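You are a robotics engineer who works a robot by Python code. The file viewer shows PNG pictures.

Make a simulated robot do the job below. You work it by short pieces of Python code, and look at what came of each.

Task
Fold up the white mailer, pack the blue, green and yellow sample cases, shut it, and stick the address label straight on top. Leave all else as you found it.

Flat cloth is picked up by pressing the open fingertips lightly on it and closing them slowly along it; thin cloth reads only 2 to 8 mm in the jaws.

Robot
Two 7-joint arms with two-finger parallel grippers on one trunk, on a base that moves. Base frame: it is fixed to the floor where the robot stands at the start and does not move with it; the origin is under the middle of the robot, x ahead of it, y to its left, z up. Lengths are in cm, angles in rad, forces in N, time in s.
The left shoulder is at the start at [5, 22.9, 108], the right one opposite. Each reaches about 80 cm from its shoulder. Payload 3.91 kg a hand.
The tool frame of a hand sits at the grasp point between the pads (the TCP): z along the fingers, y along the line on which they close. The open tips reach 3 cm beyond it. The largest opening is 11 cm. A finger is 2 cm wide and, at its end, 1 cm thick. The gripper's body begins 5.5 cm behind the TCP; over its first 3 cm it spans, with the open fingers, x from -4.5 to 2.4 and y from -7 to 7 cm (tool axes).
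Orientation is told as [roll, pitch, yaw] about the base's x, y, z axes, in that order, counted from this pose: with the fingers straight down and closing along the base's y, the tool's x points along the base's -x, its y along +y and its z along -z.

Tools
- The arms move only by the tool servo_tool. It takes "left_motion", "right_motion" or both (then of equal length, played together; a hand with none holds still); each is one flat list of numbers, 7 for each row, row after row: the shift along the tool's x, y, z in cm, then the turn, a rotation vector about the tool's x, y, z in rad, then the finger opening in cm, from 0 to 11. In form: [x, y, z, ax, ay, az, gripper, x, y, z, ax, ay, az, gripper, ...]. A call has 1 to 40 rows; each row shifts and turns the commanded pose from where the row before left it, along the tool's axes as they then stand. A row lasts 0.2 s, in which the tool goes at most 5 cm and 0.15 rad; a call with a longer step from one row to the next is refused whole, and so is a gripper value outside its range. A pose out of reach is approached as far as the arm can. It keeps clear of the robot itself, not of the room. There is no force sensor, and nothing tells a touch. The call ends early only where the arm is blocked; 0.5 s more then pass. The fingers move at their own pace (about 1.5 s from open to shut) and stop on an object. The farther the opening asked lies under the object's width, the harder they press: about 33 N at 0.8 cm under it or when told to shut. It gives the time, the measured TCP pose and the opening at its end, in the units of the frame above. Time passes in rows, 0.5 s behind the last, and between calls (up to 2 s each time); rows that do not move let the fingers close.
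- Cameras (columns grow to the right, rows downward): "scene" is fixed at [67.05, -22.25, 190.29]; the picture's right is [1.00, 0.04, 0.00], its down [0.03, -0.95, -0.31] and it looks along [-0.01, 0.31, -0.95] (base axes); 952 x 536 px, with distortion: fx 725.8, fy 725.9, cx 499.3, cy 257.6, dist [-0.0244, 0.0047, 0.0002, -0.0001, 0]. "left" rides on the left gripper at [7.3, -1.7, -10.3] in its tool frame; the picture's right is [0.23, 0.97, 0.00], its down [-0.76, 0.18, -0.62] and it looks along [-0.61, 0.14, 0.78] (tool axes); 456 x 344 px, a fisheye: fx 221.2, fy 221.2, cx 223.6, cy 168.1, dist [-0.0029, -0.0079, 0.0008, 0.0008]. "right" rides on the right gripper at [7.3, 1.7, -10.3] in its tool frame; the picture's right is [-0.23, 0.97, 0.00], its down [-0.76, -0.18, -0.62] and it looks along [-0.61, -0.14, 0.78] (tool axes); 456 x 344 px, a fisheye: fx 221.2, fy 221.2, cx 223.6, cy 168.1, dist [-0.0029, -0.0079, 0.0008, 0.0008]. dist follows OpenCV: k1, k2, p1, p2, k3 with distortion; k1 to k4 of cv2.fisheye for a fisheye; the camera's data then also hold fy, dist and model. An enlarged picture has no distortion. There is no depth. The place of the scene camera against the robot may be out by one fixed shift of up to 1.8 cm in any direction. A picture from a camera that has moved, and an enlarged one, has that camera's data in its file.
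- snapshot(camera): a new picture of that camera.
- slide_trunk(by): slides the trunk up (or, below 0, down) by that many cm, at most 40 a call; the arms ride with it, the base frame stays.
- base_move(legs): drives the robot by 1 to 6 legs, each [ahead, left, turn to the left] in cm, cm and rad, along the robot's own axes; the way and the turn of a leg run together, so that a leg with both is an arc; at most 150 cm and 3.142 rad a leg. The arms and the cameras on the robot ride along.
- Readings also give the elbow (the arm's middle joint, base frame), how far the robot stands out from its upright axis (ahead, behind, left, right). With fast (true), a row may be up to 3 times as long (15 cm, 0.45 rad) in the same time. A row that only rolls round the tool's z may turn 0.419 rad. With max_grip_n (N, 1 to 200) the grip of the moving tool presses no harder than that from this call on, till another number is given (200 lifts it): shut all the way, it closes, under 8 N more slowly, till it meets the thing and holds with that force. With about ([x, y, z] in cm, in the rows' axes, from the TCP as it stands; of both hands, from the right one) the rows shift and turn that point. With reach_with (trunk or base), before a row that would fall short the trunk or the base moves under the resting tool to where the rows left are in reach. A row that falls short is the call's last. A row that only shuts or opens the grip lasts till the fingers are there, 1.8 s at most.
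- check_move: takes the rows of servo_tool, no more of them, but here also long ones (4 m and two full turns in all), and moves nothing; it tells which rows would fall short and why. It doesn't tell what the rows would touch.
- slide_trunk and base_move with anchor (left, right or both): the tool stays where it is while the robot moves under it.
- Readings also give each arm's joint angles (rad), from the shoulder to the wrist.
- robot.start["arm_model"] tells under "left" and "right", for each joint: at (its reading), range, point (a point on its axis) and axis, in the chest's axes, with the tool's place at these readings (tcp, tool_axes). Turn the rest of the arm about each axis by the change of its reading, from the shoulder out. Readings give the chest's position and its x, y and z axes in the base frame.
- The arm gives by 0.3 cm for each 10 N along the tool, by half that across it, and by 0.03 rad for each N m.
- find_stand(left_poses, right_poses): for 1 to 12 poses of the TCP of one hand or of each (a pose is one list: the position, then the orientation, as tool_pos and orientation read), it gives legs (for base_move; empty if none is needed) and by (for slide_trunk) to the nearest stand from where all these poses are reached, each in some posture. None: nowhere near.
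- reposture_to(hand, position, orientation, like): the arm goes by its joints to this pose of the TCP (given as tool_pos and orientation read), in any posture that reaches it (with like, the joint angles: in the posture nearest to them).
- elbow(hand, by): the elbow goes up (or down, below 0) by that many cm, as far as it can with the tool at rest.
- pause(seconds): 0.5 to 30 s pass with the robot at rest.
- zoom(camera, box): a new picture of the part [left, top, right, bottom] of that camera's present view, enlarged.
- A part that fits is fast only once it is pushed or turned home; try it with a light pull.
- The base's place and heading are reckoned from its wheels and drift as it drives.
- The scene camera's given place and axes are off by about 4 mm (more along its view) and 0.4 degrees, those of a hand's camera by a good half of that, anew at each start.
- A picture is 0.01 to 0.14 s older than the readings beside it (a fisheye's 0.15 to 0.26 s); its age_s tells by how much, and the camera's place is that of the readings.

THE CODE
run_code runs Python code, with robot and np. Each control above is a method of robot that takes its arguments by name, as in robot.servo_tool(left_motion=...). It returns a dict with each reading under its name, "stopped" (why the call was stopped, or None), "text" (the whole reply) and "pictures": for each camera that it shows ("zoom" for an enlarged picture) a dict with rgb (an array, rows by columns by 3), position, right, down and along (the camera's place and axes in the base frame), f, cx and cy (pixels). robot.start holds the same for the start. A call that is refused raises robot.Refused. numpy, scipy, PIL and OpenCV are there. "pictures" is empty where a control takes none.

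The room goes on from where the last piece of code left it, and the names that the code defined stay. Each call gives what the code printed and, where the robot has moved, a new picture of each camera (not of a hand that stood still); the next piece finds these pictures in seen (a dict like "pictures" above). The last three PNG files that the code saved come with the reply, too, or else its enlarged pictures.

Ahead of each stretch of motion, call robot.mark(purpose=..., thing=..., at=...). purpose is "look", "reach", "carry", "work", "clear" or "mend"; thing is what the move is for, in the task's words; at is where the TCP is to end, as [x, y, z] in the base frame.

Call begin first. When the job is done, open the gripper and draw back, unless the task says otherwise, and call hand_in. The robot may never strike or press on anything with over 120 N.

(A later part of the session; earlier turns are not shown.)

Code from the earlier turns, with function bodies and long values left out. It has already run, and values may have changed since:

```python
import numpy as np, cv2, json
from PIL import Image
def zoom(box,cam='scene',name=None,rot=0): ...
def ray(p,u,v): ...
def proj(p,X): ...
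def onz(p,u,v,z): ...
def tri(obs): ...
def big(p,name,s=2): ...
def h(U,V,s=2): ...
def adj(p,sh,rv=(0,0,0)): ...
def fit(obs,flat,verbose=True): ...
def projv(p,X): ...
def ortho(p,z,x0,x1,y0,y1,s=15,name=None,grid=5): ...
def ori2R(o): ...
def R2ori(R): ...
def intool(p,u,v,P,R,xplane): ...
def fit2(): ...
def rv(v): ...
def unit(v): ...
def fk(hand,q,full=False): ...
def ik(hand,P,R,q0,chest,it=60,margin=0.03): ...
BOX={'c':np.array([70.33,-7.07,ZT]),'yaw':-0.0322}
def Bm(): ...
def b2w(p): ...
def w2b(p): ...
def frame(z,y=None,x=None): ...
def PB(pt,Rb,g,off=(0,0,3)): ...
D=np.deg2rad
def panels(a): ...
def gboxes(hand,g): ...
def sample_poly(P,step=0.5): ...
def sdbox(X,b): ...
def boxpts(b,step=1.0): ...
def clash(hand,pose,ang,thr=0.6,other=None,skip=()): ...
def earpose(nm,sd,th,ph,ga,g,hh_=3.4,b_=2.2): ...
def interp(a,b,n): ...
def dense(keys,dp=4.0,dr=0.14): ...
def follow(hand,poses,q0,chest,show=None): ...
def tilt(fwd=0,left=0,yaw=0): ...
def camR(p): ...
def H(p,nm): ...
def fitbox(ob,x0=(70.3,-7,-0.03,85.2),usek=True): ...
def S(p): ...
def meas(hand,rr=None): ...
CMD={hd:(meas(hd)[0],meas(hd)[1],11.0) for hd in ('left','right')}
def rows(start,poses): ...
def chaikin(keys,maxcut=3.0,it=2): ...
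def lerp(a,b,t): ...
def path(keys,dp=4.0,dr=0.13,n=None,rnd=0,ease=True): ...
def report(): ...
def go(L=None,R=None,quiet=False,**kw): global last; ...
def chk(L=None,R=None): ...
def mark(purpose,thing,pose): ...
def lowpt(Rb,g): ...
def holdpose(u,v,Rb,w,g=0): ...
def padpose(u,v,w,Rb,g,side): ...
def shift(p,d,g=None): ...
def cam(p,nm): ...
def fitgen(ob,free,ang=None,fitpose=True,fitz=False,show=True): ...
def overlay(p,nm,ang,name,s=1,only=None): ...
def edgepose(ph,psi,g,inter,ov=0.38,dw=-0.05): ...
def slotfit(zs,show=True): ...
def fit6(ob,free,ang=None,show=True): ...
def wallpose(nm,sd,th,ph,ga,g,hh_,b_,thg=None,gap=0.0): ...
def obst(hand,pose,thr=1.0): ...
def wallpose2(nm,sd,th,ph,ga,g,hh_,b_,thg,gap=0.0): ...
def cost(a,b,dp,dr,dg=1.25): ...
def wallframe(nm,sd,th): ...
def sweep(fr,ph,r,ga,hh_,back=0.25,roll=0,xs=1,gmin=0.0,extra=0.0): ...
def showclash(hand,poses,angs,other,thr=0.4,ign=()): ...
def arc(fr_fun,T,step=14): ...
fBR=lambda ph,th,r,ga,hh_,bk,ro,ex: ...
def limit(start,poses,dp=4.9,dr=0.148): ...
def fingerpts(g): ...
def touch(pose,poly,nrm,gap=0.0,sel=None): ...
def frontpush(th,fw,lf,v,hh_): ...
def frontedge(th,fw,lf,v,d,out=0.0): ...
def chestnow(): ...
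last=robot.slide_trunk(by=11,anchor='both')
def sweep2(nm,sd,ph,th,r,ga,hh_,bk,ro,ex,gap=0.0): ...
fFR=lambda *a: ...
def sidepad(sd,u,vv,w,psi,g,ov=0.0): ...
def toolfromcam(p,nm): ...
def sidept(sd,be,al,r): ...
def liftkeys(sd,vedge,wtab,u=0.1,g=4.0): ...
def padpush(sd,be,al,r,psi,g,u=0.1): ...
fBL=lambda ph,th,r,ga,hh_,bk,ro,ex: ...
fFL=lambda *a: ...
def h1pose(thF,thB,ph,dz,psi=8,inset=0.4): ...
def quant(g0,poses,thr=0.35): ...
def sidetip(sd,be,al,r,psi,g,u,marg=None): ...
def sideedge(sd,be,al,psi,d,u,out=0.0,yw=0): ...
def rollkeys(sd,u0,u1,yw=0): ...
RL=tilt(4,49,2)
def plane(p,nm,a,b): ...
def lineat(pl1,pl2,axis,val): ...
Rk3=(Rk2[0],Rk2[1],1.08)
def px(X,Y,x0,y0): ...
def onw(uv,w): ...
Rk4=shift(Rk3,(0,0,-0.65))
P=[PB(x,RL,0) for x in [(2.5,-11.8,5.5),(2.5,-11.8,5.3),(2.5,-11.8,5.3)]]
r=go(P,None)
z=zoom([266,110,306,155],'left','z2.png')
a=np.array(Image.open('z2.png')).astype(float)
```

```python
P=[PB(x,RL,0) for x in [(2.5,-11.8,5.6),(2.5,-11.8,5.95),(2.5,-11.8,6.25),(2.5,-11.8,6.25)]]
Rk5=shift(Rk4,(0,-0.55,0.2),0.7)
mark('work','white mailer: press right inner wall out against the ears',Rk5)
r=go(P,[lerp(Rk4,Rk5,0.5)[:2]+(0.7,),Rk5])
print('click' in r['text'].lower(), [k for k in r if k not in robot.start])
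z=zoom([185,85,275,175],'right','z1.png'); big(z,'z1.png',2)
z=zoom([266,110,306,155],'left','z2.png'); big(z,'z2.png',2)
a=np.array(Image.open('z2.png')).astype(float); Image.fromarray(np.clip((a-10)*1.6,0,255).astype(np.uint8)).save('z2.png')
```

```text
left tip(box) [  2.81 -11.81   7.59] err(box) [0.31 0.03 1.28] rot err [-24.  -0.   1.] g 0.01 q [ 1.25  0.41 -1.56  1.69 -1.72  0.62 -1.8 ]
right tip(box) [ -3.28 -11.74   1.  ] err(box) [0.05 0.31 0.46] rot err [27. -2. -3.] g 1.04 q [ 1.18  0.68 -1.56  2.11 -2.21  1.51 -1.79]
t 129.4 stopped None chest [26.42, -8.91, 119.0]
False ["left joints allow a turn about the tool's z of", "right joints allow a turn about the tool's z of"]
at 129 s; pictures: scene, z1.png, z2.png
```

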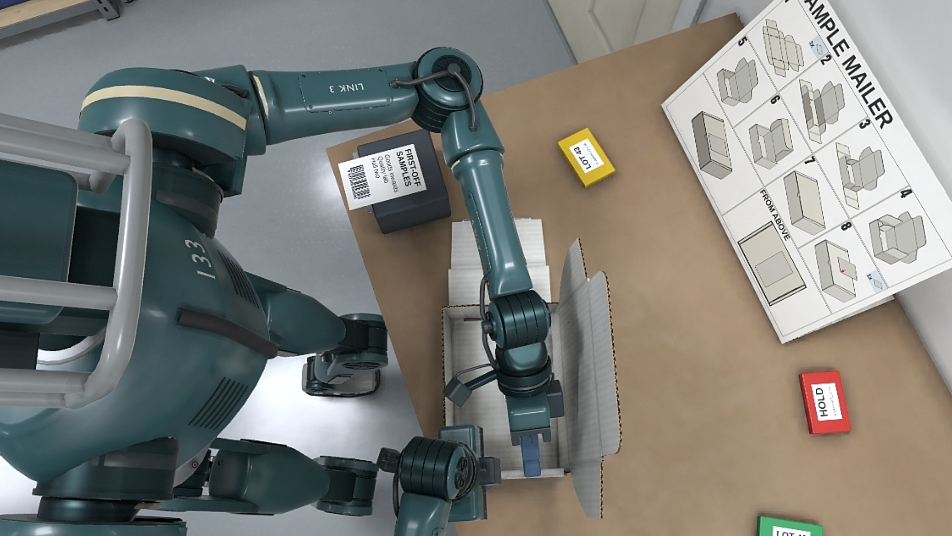

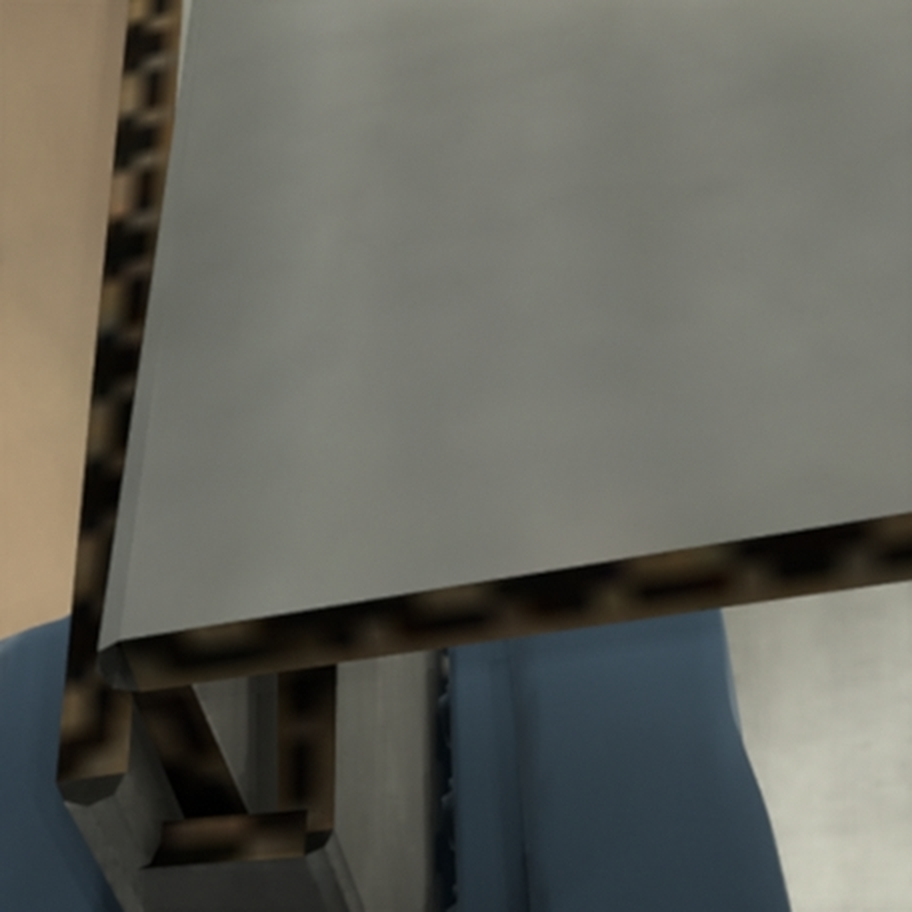

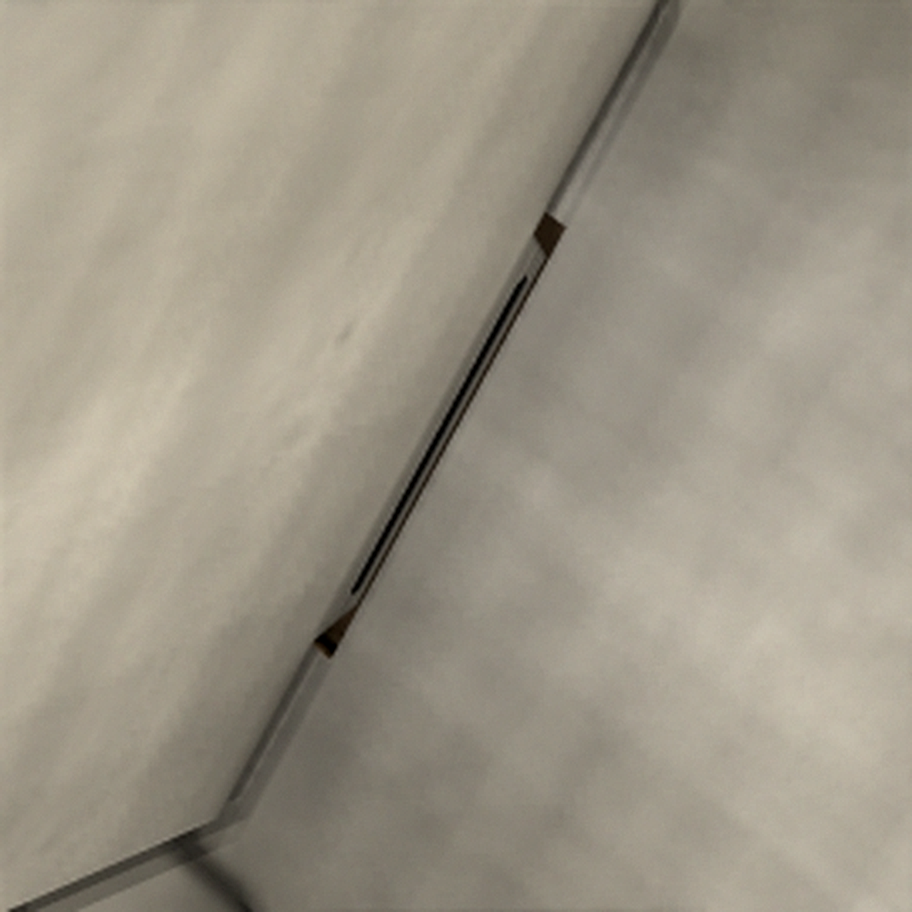

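```python
Rk6=PB((-3.35,-11.35,1.4),tilt(14,2,0),2.4)
P=[PB(x,RL,0) for x in [(2.5,-11.8,6.4),(2.5,-11.8,6.6),(2.5,-11.8,7.0),(2.5,-11.7,7.8),(2.5,-11.0,8.8),(2.5,-10.4,9.3)]]
mark('clear','white mailer: right side wall',P[-1])
r=go(P,[shift(Rk4,(0,-0.1,0.45),1.3),lerp(shift(Rk4,(0,-0.1,0.45),1.3),Rk6,0.6),Rk6])
print('click' in r['text'].lower(), [k for k in r if k not in robot.start])
z=zoom([185,85,275,175],'right','z1.png'); big(z,'z1.png',2)
z=zoom([230,80,330,180],'left','z2.png'); big(z,'z2.png',2)
a=np.array(Image.open('z2.png')).astype(float); Image.fromarray(np.clip((a-10)*1.4,0,255).astype(np.uint8)).save('z2.png')
```

```text
left tip(box) [  2.79 -10.17   9.27] err(box) [ 0.28  0.21 -0.02] rot err [6. 3. 5.] g 0.01 q [ 1.28  0.46 -1.54  1.75 -1.7   0.67 -1.77]
right tip(box) [ -3.34 -11.4    1.77] err(box) [ 0.02 -0.03  0.37] rot err [-3.  3. -6.] g 2.46 q [ 1.19  0.68 -1.54  2.12 -2.18  1.53 -1.78]
t 131.8 stopped None chest [26.52, -9.12, 118.94]
False ["left joints allow a turn about the tool's z of", "right joints allow a turn about the tool's z of"]
at 132 s; pictures: scene, right, left, z1.png, z2.png
```

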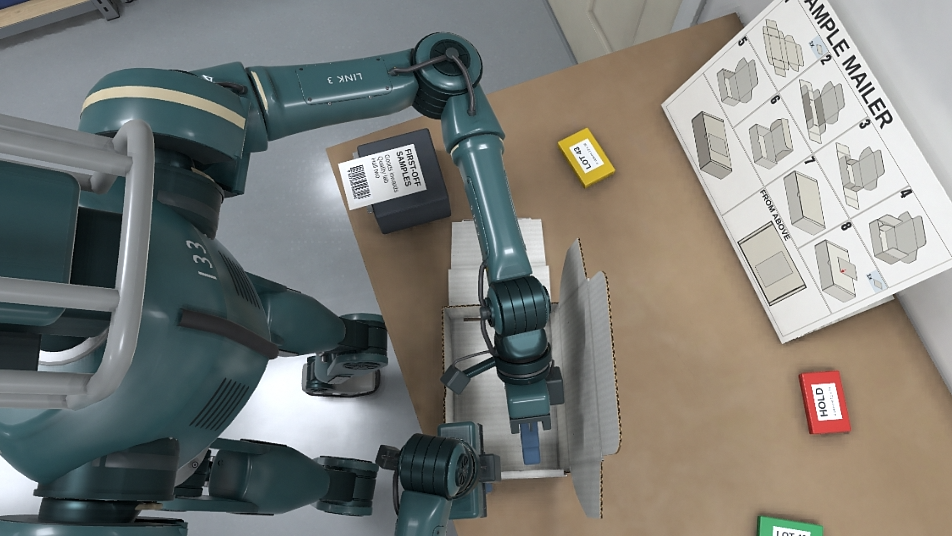

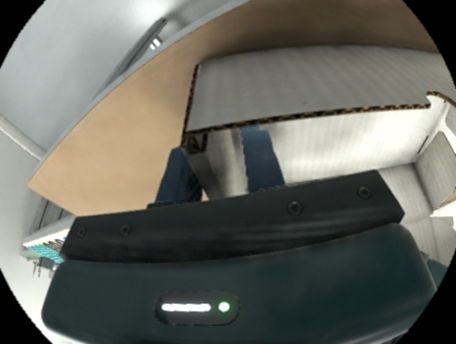

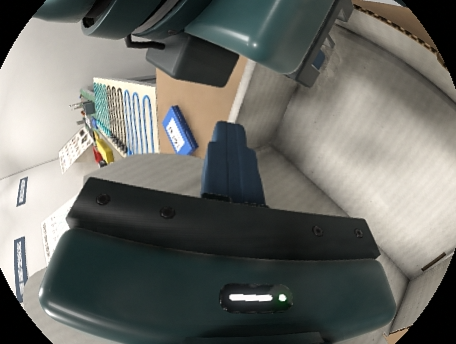

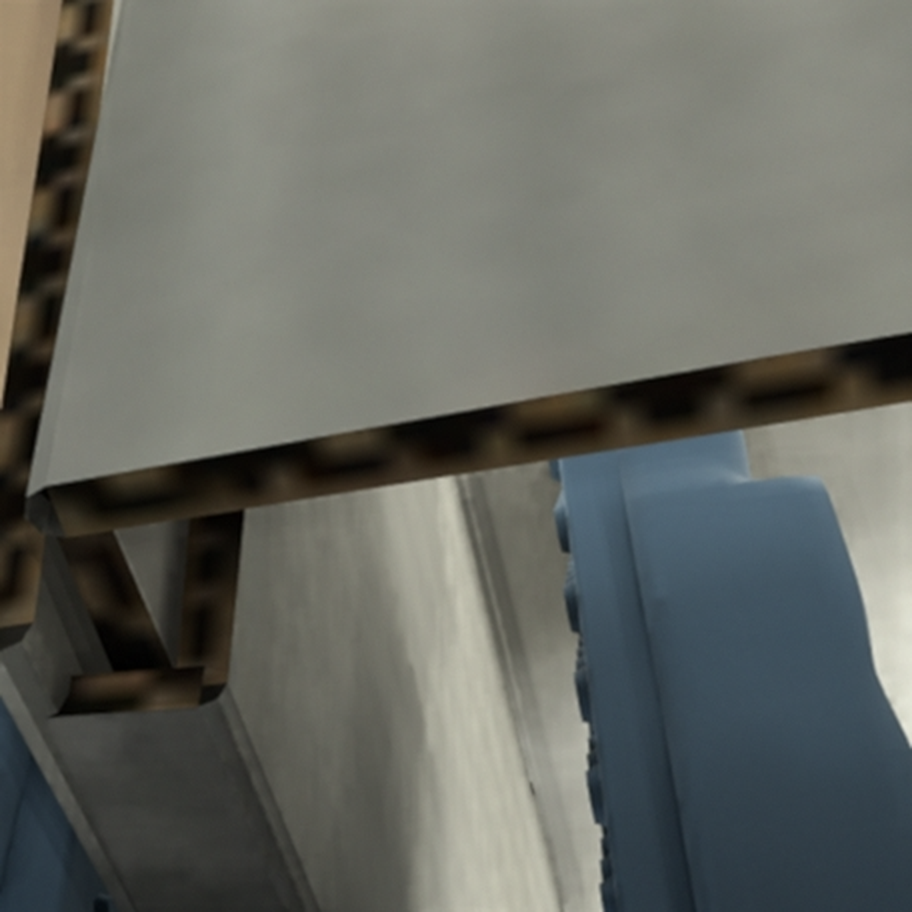

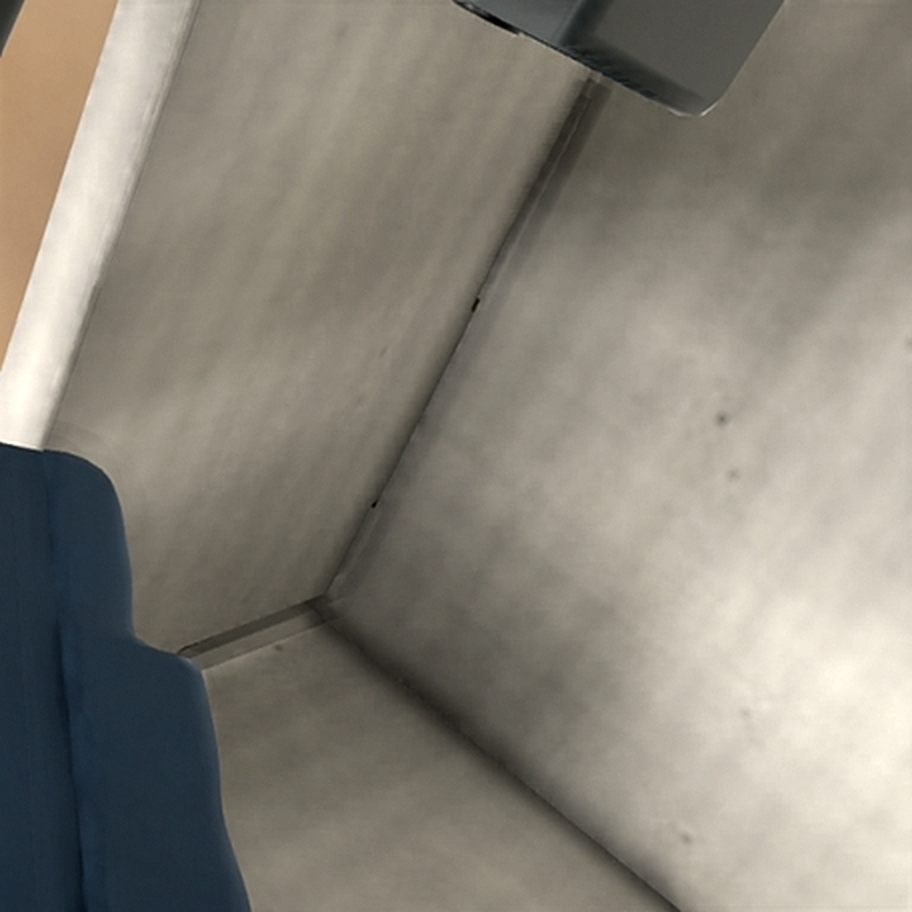

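```python
za=zoom([425,205,605,325],'scene','z1.png')
zb_=zoom([430,400,640,530],'scene','z2.png')
print(za['rgb'].shape,zb_['rgb'].shape)
```

```text
(537, 952, 3) (537, 952, 3)
at 132 s; pictures: z1.png, z2.png
```

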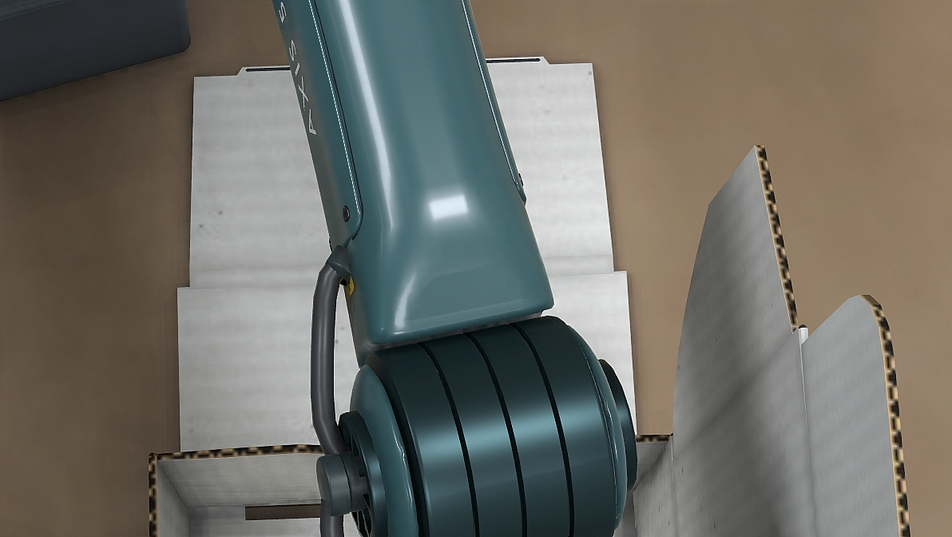

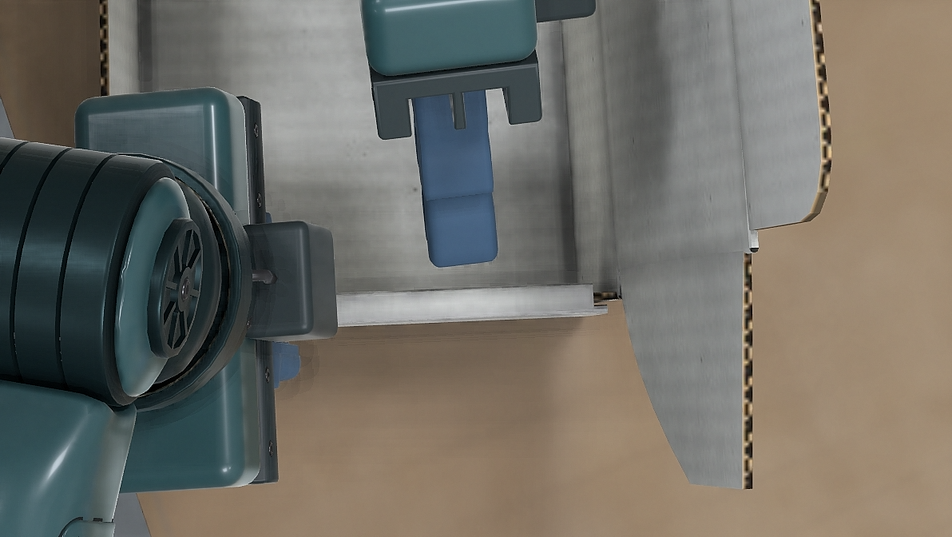

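```python
A2=dict(oR=90,iR=180,F=82,B=82,lid=-3,eFR=90,eBR=90,eFL=90,eBL=90)
ob=[('scene',za,(193,76),('iL',3)),('scene',za,(592,63),('iL',2)),('scene',za,(177,288),('oL',3)),('scene',za,(626,271),('oL',2)),
    ('scene',za,(152,457),('F',2)),('scene',zb_,(607,311),('oR',2)),('scene',zb_,(621,296),('B',3)),('scene',za,(759,145),('fL',7)),('scene',zb_,(748,488),('fR',7)),('scene',zb_,(748,253),('fR',8))]
c_,yw_,a_=fitgen(ob,['F','B','lid'],A2)
Bold=dict(BOX); BOX['c']=c_; BOX['yaw']=yw_; A2.update(a_)
overlay(za,'scene',A2,'z1.png'); overlay(zb_,'scene',A2,'z2.png')
zr=zoom([120,20,330,230],'right'); overlay(zr,'right',A2,'z3.png',2)
report()
```

```text
c [68.37 -9.38 85.1 ] yaw 0.0725 {'F': 85.2, 'B': 85.4, 'lid': -4.7} res [0.07 0.02 0.04 0.04 0.09 0.11 0.06 0.01 0.08 0.06]
left tip(box) [ 2.92 -9.67  9.27] err(box) [ 0.27  0.22 -0.02] rot err [6. 3. 5.] g 0.01 q [ 1.28  0.46 -1.54  1.75 -1.7   0.67 -1.77]
right tip(box) [ -3.17 -11.06   1.77] err(box) [ 0.02 -0.03  0.37] rot err [-3.  3. -6.] g 2.46 q [ 1.19  0.68 -1.54  2.12 -2.18  1.53 -1.78]
t 131.8 stopped None chest [26.52, -9.12, 118.94]
at 132 s; pictures: z1.png, z2.png, z3.png
```

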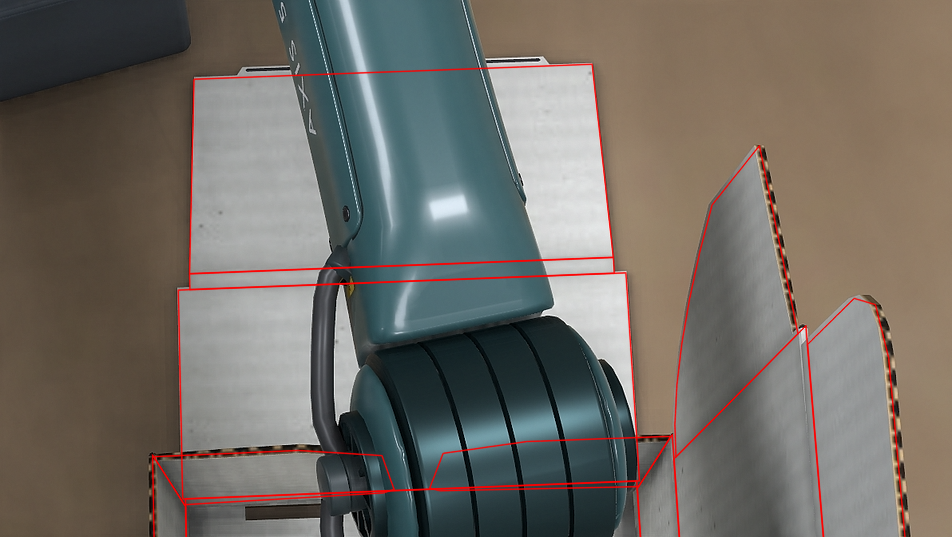

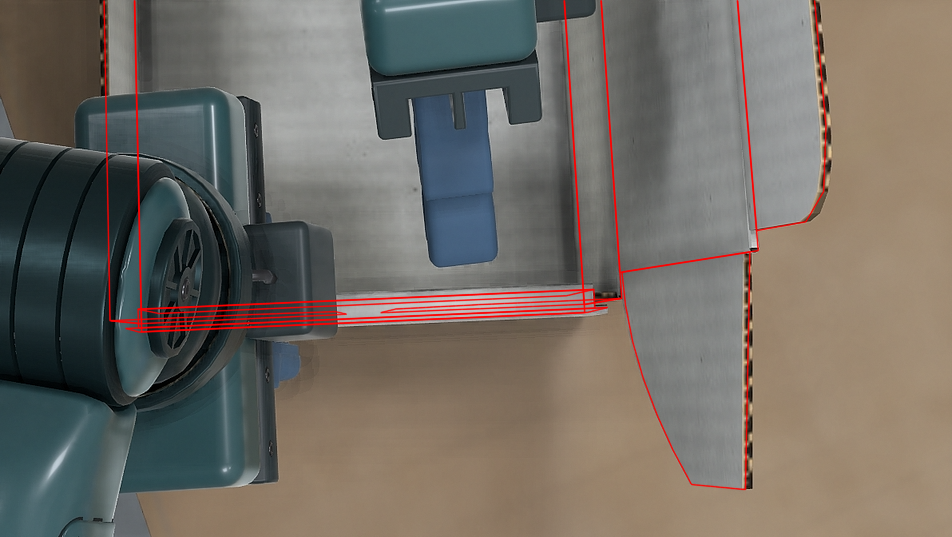

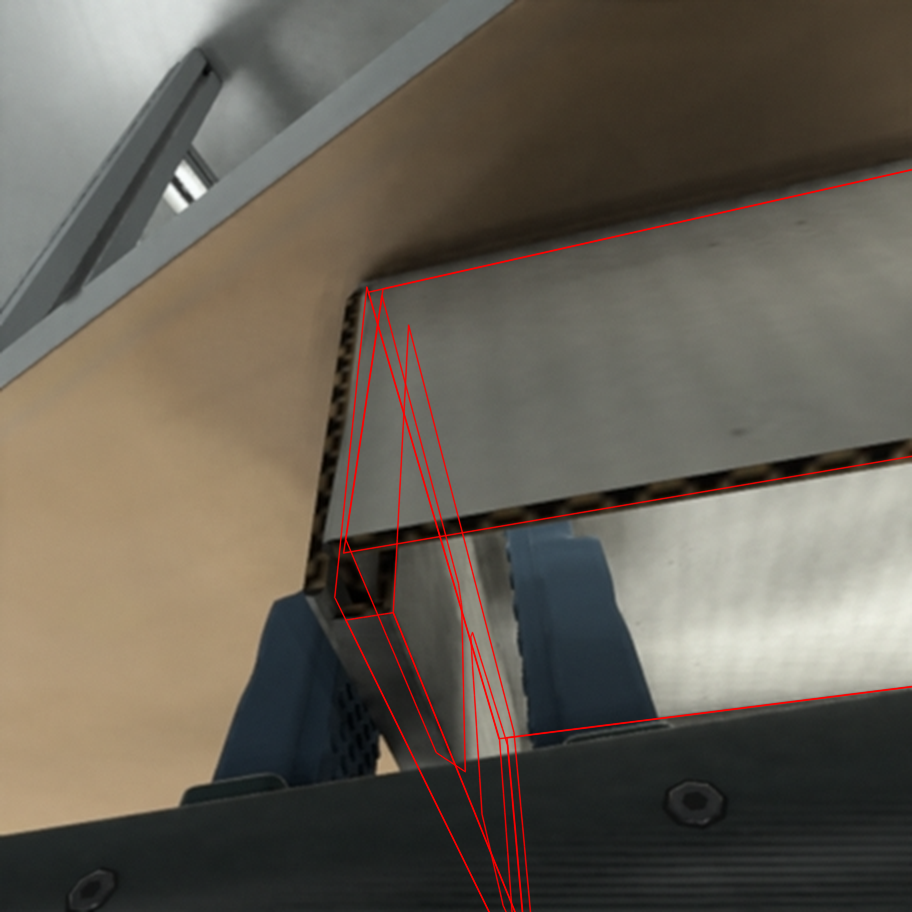

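```python
def rotb(pose,axis,ang,piv):
    """rotate a pose about a box-frame axis through piv (box frame)"""
    Rw=rv(Bm()@unit(np.array(axis,float))*D(ang)); p=b2w(np.array(piv,float))
    return (p+Rw@(pose[0]-p),Rw@pose[1],pose[2])
Rh=PB((-3.15,-11.28,1.55),tilt(14,0,0),0.0)
Rt=rotb(Rh,(1,0,0),7,(0,-11.65,0))
RP=[lerp(CMD['right'],Rh,0.6)[:2]+(0.0,),Rh,Rh,Rh]+[rotb(Rh,(1,0,0),a,(0,-11.65,0)) for a in (1,2.5,4,5.5,6.5,7)]
u0=-3.0
Le=sideedge('L',7,6,36,1.5,u0,1.5)
print('Le tip',w2b(Le[0]+3*Le[1][:,2]))
Lk=[CMD['left'],PB((1.5,-3,11.0),tilt(3,45,0),0),PB((-1.5,16,11.5),tilt(0,38,0),0),PB((u0,28.5,7),tilt(0,36,0),0),Le]
LP=limit(CMD['left'],path(Lk,dp=4.2,rnd=1))
print(len(LP))
for p in LP: print(w2b(p[0]+3*p[1][:,2]),clash('left',p,A2,thr=1.5,other=Rh),obst('left',p,2.0))
chk(LP,RP+[RP[-1]]*(len(LP)-len(RP)))
```

```text
Le tip [-3.   27.36  1.15]
12
[ 2.25 -7.52  9.89] [] []
[ 1.59 -3.52 10.82] [] []
[ 0.94  0.57 11.09] [] []
[ 0.29  4.67 11.2 ] [] []
[-0.36  8.77 11.31] [] []
[-1.01 12.87 11.42] [] []
[-1.61 16.94 11.1 ] [] []
[-2.08 20.81  9.77] [] []
[-2.54 24.67  8.38] [] []
[-2.97 28.1   6.39] [] []
[-3.   27.71  2.95] [] []
[-3.   27.36  1.15] [('tip+', 'iL', 1.41), ('tip-', 'iL', 1.39), ('tip+', 'table', 0.69), ('tip-', 'table', 1.25)] []
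left 12 every row is in reach
right 12 every row is in reach
at 132 s; pictures: scene
```

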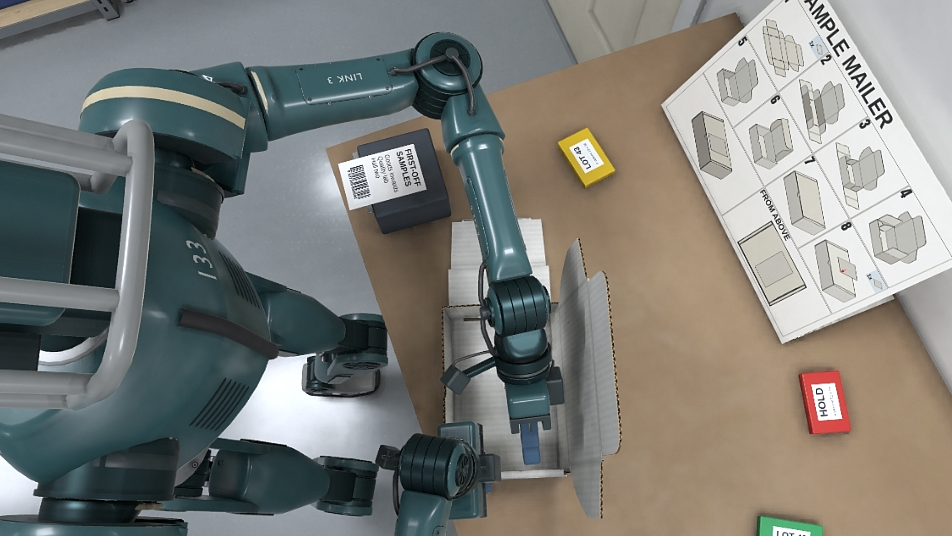

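```python
mark('reach','white mailer: edge of the left side wall',Le)
r=go(LP,RP)
zl=zoom([120,20,380,230],'left'); big(zl,'z1.png',2)
za=zoom([400,170,640,340],'scene','z2.png')
z=zoom([120,20,330,230],'right'); big(z,'z3.png',2)
```

```text
left tip(box) [-2.76 27.53  1.33] err(box) [0.24 0.16 0.2 ] rot err [5. 0. 1.] g 0.01 q [ 1.06  1.4  -1.5   1.93 -1.18  0.9  -2.83]
right tip(box) [ -3.24 -11.58   1.8 ] err(box) [-0.09 -0.1   0.22] rot err [-1. -1.  1.] g 0.88 q [ 1.14  0.8  -1.49  2.16 -2.15  1.36 -1.83]
t 135.3 stopped None chest [26.53, -9.12, 118.99]
at 135 s; pictures: scene, right, left, z1.png, z2.png, z3.png
```

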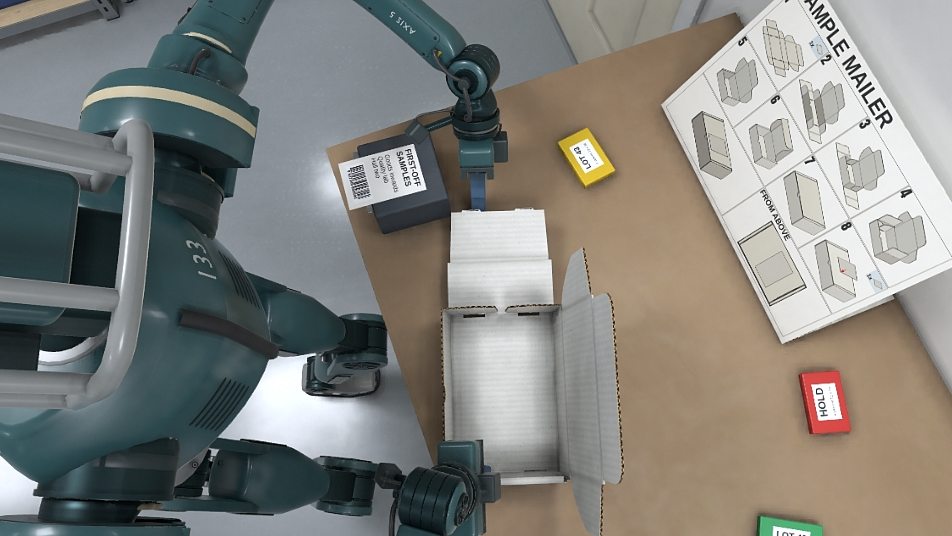

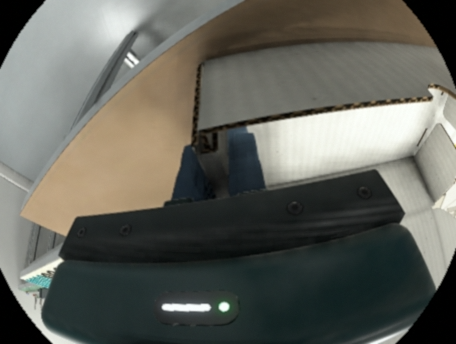

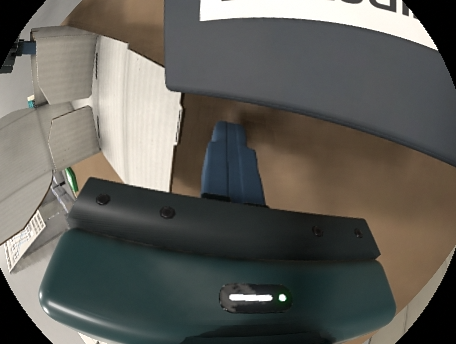

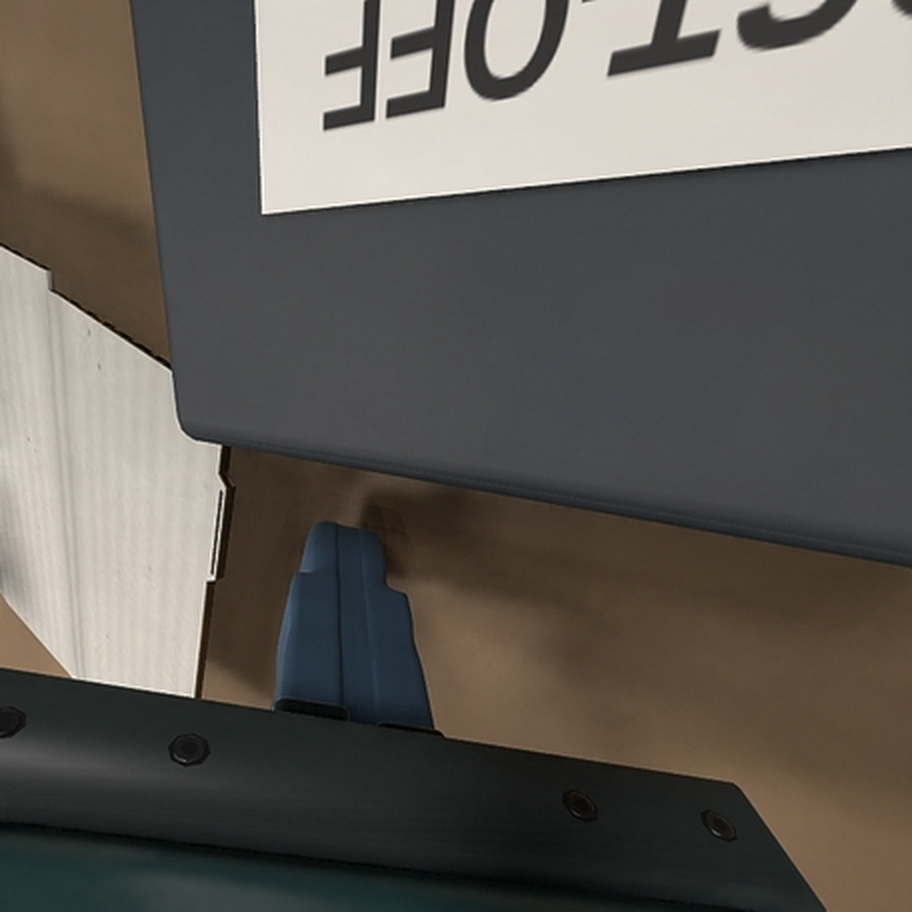

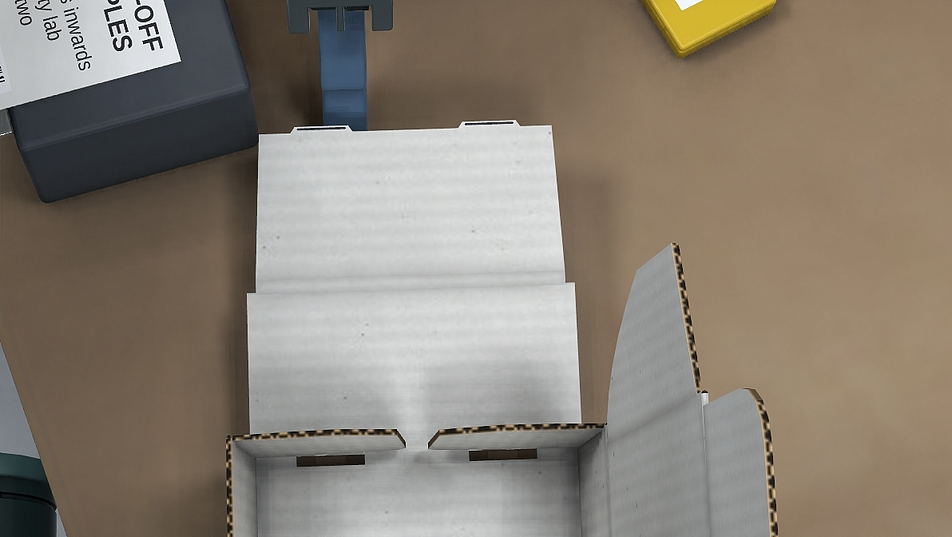

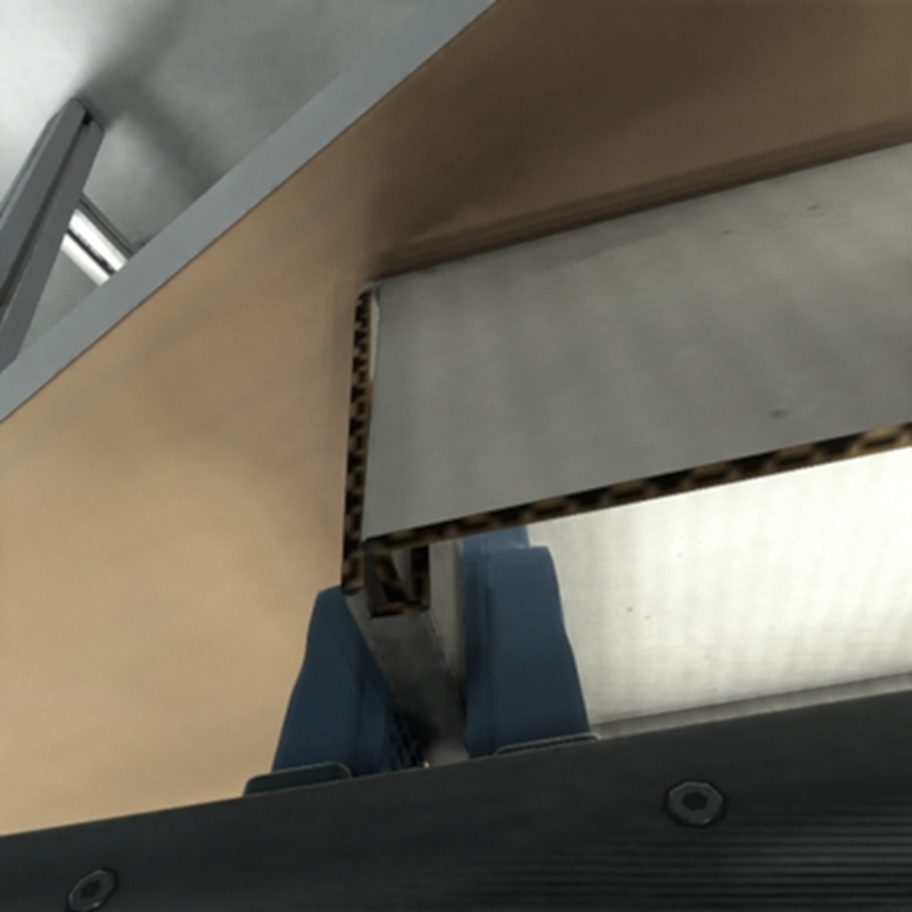

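```python
for a,b in [(h(227,487),(295,126)),(h(216,580),(349,125)),(h(51,270),(247,293))]:
    t=tri([(cam(zl,'left'),)+tuple(a),(cam(za,'scene'),)+tuple(b)]) if False else None
    o1,d1=ray(cam(zl,'left'),*a); o2,d2=ray(cam(za,'scene'),*b)
    s=np.linalg.lstsq(np.stack([d1,-d2],1),o2-o1,rcond=None)[0]; print(w2b(o1+s[0]*d1),w2b(o2+s[1]*d2))
K=[sideedge('L',*e) for e in [(12,8,38,1.5,u0,0.35),(16,12,42,1.6,u0,0.3),(21,17,47,1.8,u0,0.25)]]
for k in K: print(w2b(k[0]+3*k[1][:,2]))
print(sidept('L',12,8,7.25)[0],sidept('L',16,12,7.25)[0])
```

```text
[-5.18 26.17  5.12] [-4.95 26.28  5.16]
[-2.67 26.09  5.05] [-2.44 26.25  5.11]
[-7.5  18.59  4.  ] [-7.4  18.61  4.  ]
[-3.   25.82  2.43]
[-3.   25.04  3.83]
[-3.   23.79  5.44]
[ 0.   25.93  4.23] [ 0.   25.38  5.69]
at 135 s; pictures: none, as the robot has not moved
```

```python
Tt=[(28,24,5.0,48,0),(38,30,4.2,48,0),(58,22,4.1,46,2.5),(75,33,4.1,42,6.0),(87,52,4.1,36,7.0),(90,68,4.1,32,6.3)]
K2=[sidetip('L',*t,u0) for t in Tt]+[sidetip('L',90,84,4.1,29,None,u0,marg=0.1)]
for k,t in zip(K2,Tt+[(90,84)]): print(w2b(k[0]+3*k[1][:,2]),'g%.1f'%k[2],clash('left',k,dict(A2,oL=t[0],iL=t[1]),thr=0.4,other=Rh),obst('left',k,1.5))
L0=CMD['left']
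LP=[lerp(L0,K[0],0.5),lerp(L0,K[0],0.9),K[0],K[0],lerp(K[0],K[1],0.15),lerp(K[0],K[1],0.5),K[1],K[2]]+path([K[2]]+K2,dp=1.3,ease=True)
LP=quant(0,limit(L0,LP))
RP=[rotb(Rh,(1,0,0),a,(0,-11.65,0)) for a in (7,6.7,5.2,3.3,1.4,0,-0.7)]
print(len(LP),[round(float(p[2]),1) for p in LP])
chk(LP,RP+[RP[-1]]*(len(LP)-len(RP)))
qs=follow('left',LP,last['left_joint angles'],chestnow()); print(qs[:,7].max(),qs[:,6])
```

```text
[-3.   22.09  7.14] g0.0 [('tip-', 'iL', -0.11)] []
[-3.   19.77  8.39] g0.0 [('tip-', 'iL', -0.16)] []
[-3.   17.77  9.47] g2.5 [('tip-', 'iL', -0.14)] []
[-3.   14.87  9.24] g6.0 [('tip-', 'iL', -0.14)] []
[-3.   11.89  8.23] g7.0 [('tip-', 'iL', -0.04)] []
[-3.   10.48  7.56] g6.3 [('tip-', 'iL', -0.01)] []
[-3.    9.52  6.96] g5.1 [('tip+', 'eFL', 0.35), ('tip+', 'oL', 0.09), ('tip-', 'iL', -0.01)] []
23 [0.0, 0.0, 0.0, 0.0, 0.0, 0.0, 0.0, 0.0, 0.0, 0.0, 0.0, 0.0, 0.8, 2.0, 3.2, 4.4, 5.6, 6.3, 6.6, 7.0, 6.5, 5.7, 5.1]
left 23 every row is in reach
right 23 every row is in reach
0.00023432777411264152 [-2.82 -2.81 -2.8  -2.8  -2.8  -2.82 -2.85 -2.9  -2.87 -2.82 -2.77 -2.7  -2.63 -2.55 -2.48 -2.41 -2.34 -2.27 -2.19 -2.12 -2.05 -1.99 -1.97]
at 135 s; pictures: scene
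```

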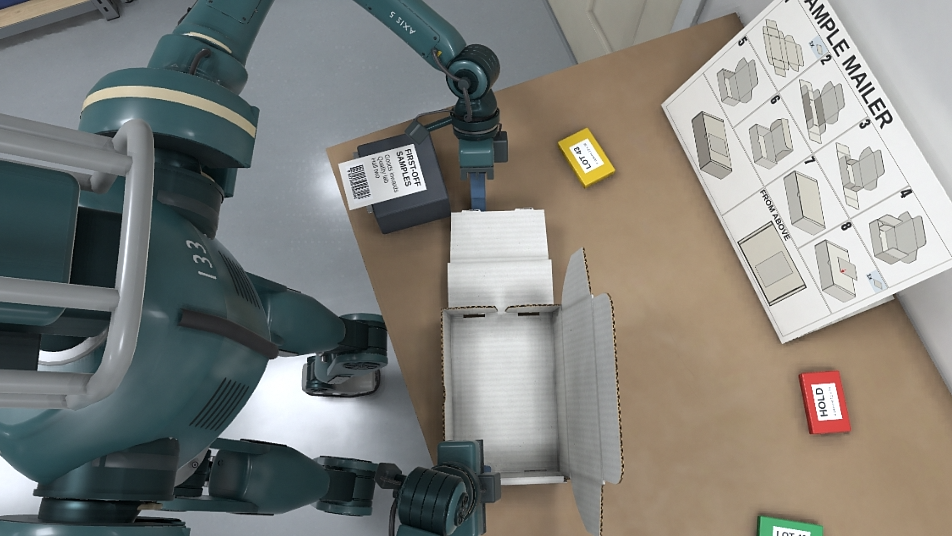

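```python
mark('work','white mailer: left side wall',LP[-1])
r=go(LP,RP)
zl=zoom([100,20,380,230],'left'); big(zl,'z1.png',2)
za=zoom([400,230,640,400],'scene','z2.png')
```

```text
left tip(box) [-2.75  9.73  7.1 ] err(box) [0.24 0.2  0.15] rot err [ 3. -3.  6.] g 5.06 q [ 1.37  0.94 -1.61  2.12 -1.61  0.98 -1.93]
right tip(box) [ -3.31 -11.37   1.84] err(box) [-0.15 -0.12  0.29] rot err [3. 3. 2.] g 0.88 q [ 1.18  0.7  -1.53  2.13 -2.18  1.5  -1.78]
t 140.3 stopped None chest [26.63, -9.04, 119.42]
at 140 s; pictures: scene, right, left, z1.png, z2.png
```

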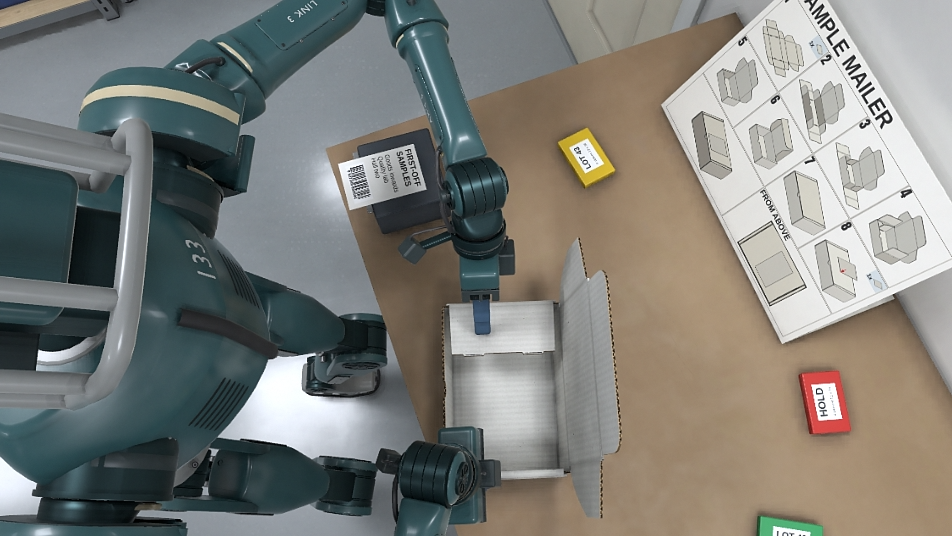

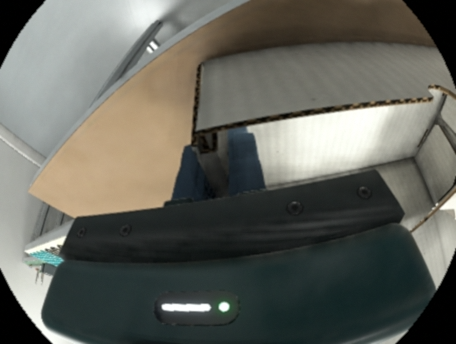

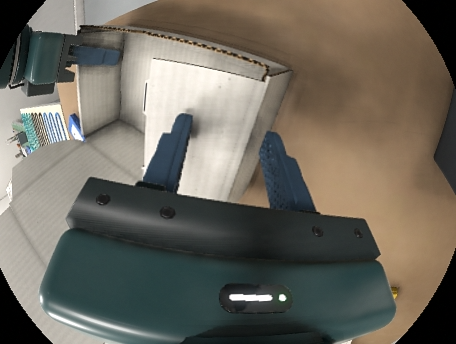

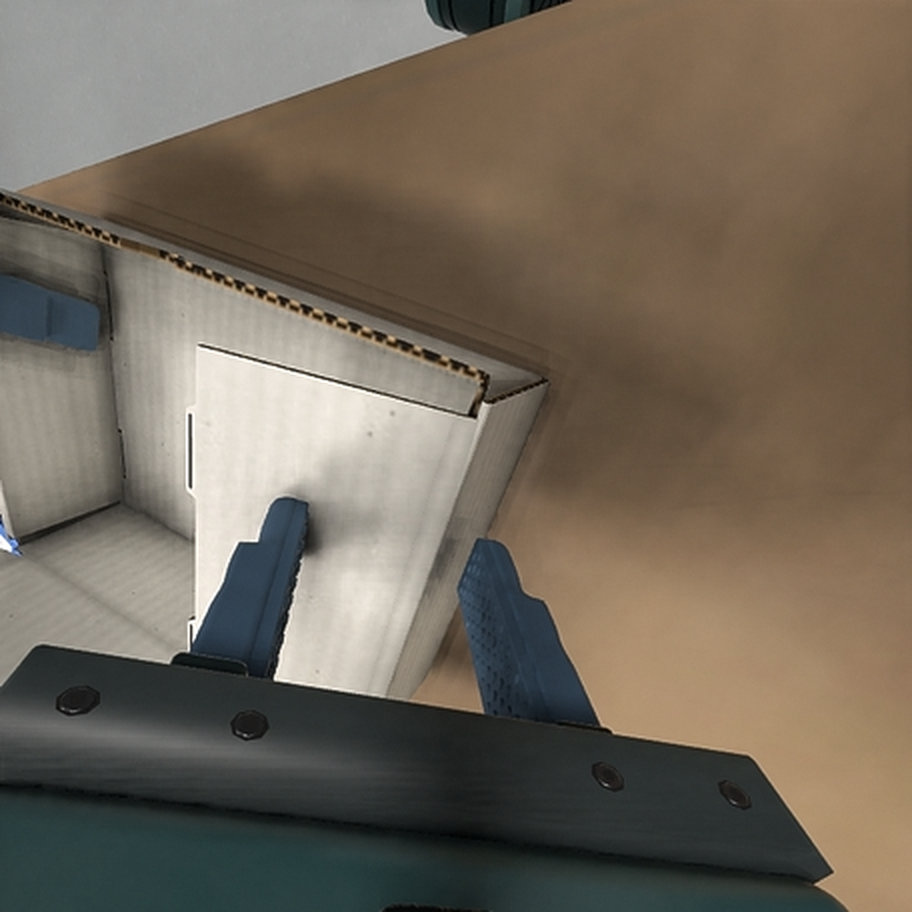

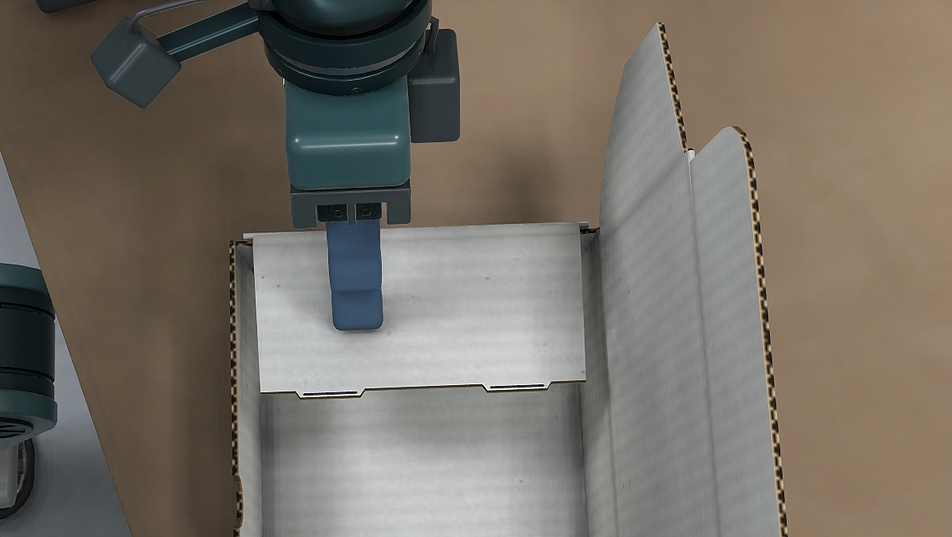

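```python
A3=dict(A2,oL=90,iL=88)
ob=[('scene',za,(231,241),('F',2)),('scene',za,(598,230),('B',2)),('scene',za,(660,22),('fL',7)),('scene',za,(244,235),('oL',3)),('scene',za,(587,224),('oL',2)),('scene',za,(260,392),('iL',3)),('scene',za,(585,381),('iL',2)),
    ('left',zl,h(546,380),('oL',0)),('left',zl,h(487,403),('oL',3)),('left',zl,h(197,347),('iL',3)),('left',zl,h(486,374),('F',2))]
c_,yw_,a_=fitgen(ob,['F','B','oL','iL'],A3)
fitgen(ob[7:],['F','iL'],A3)
overlay(zl,'left',dict(A3,**a_),'z1.png',2)
```

```text
c [68.39 -9.55 85.1 ] yaw 0.0781 {'F': 84.7, 'B': 85.1, 'oL': 90.3, 'iL': 76.6} res [0.23 0.03 0.14 0.24 0.04 0.07 0.11 0.18 0.13 0.12 0.18]
c [68.31 -9.74 85.1 ] yaw 0.0731 {'F': 84.3, 'iL': 76.9} res [0.07 0.07 0.   0.  ]
at 140 s; pictures: z1.png
```

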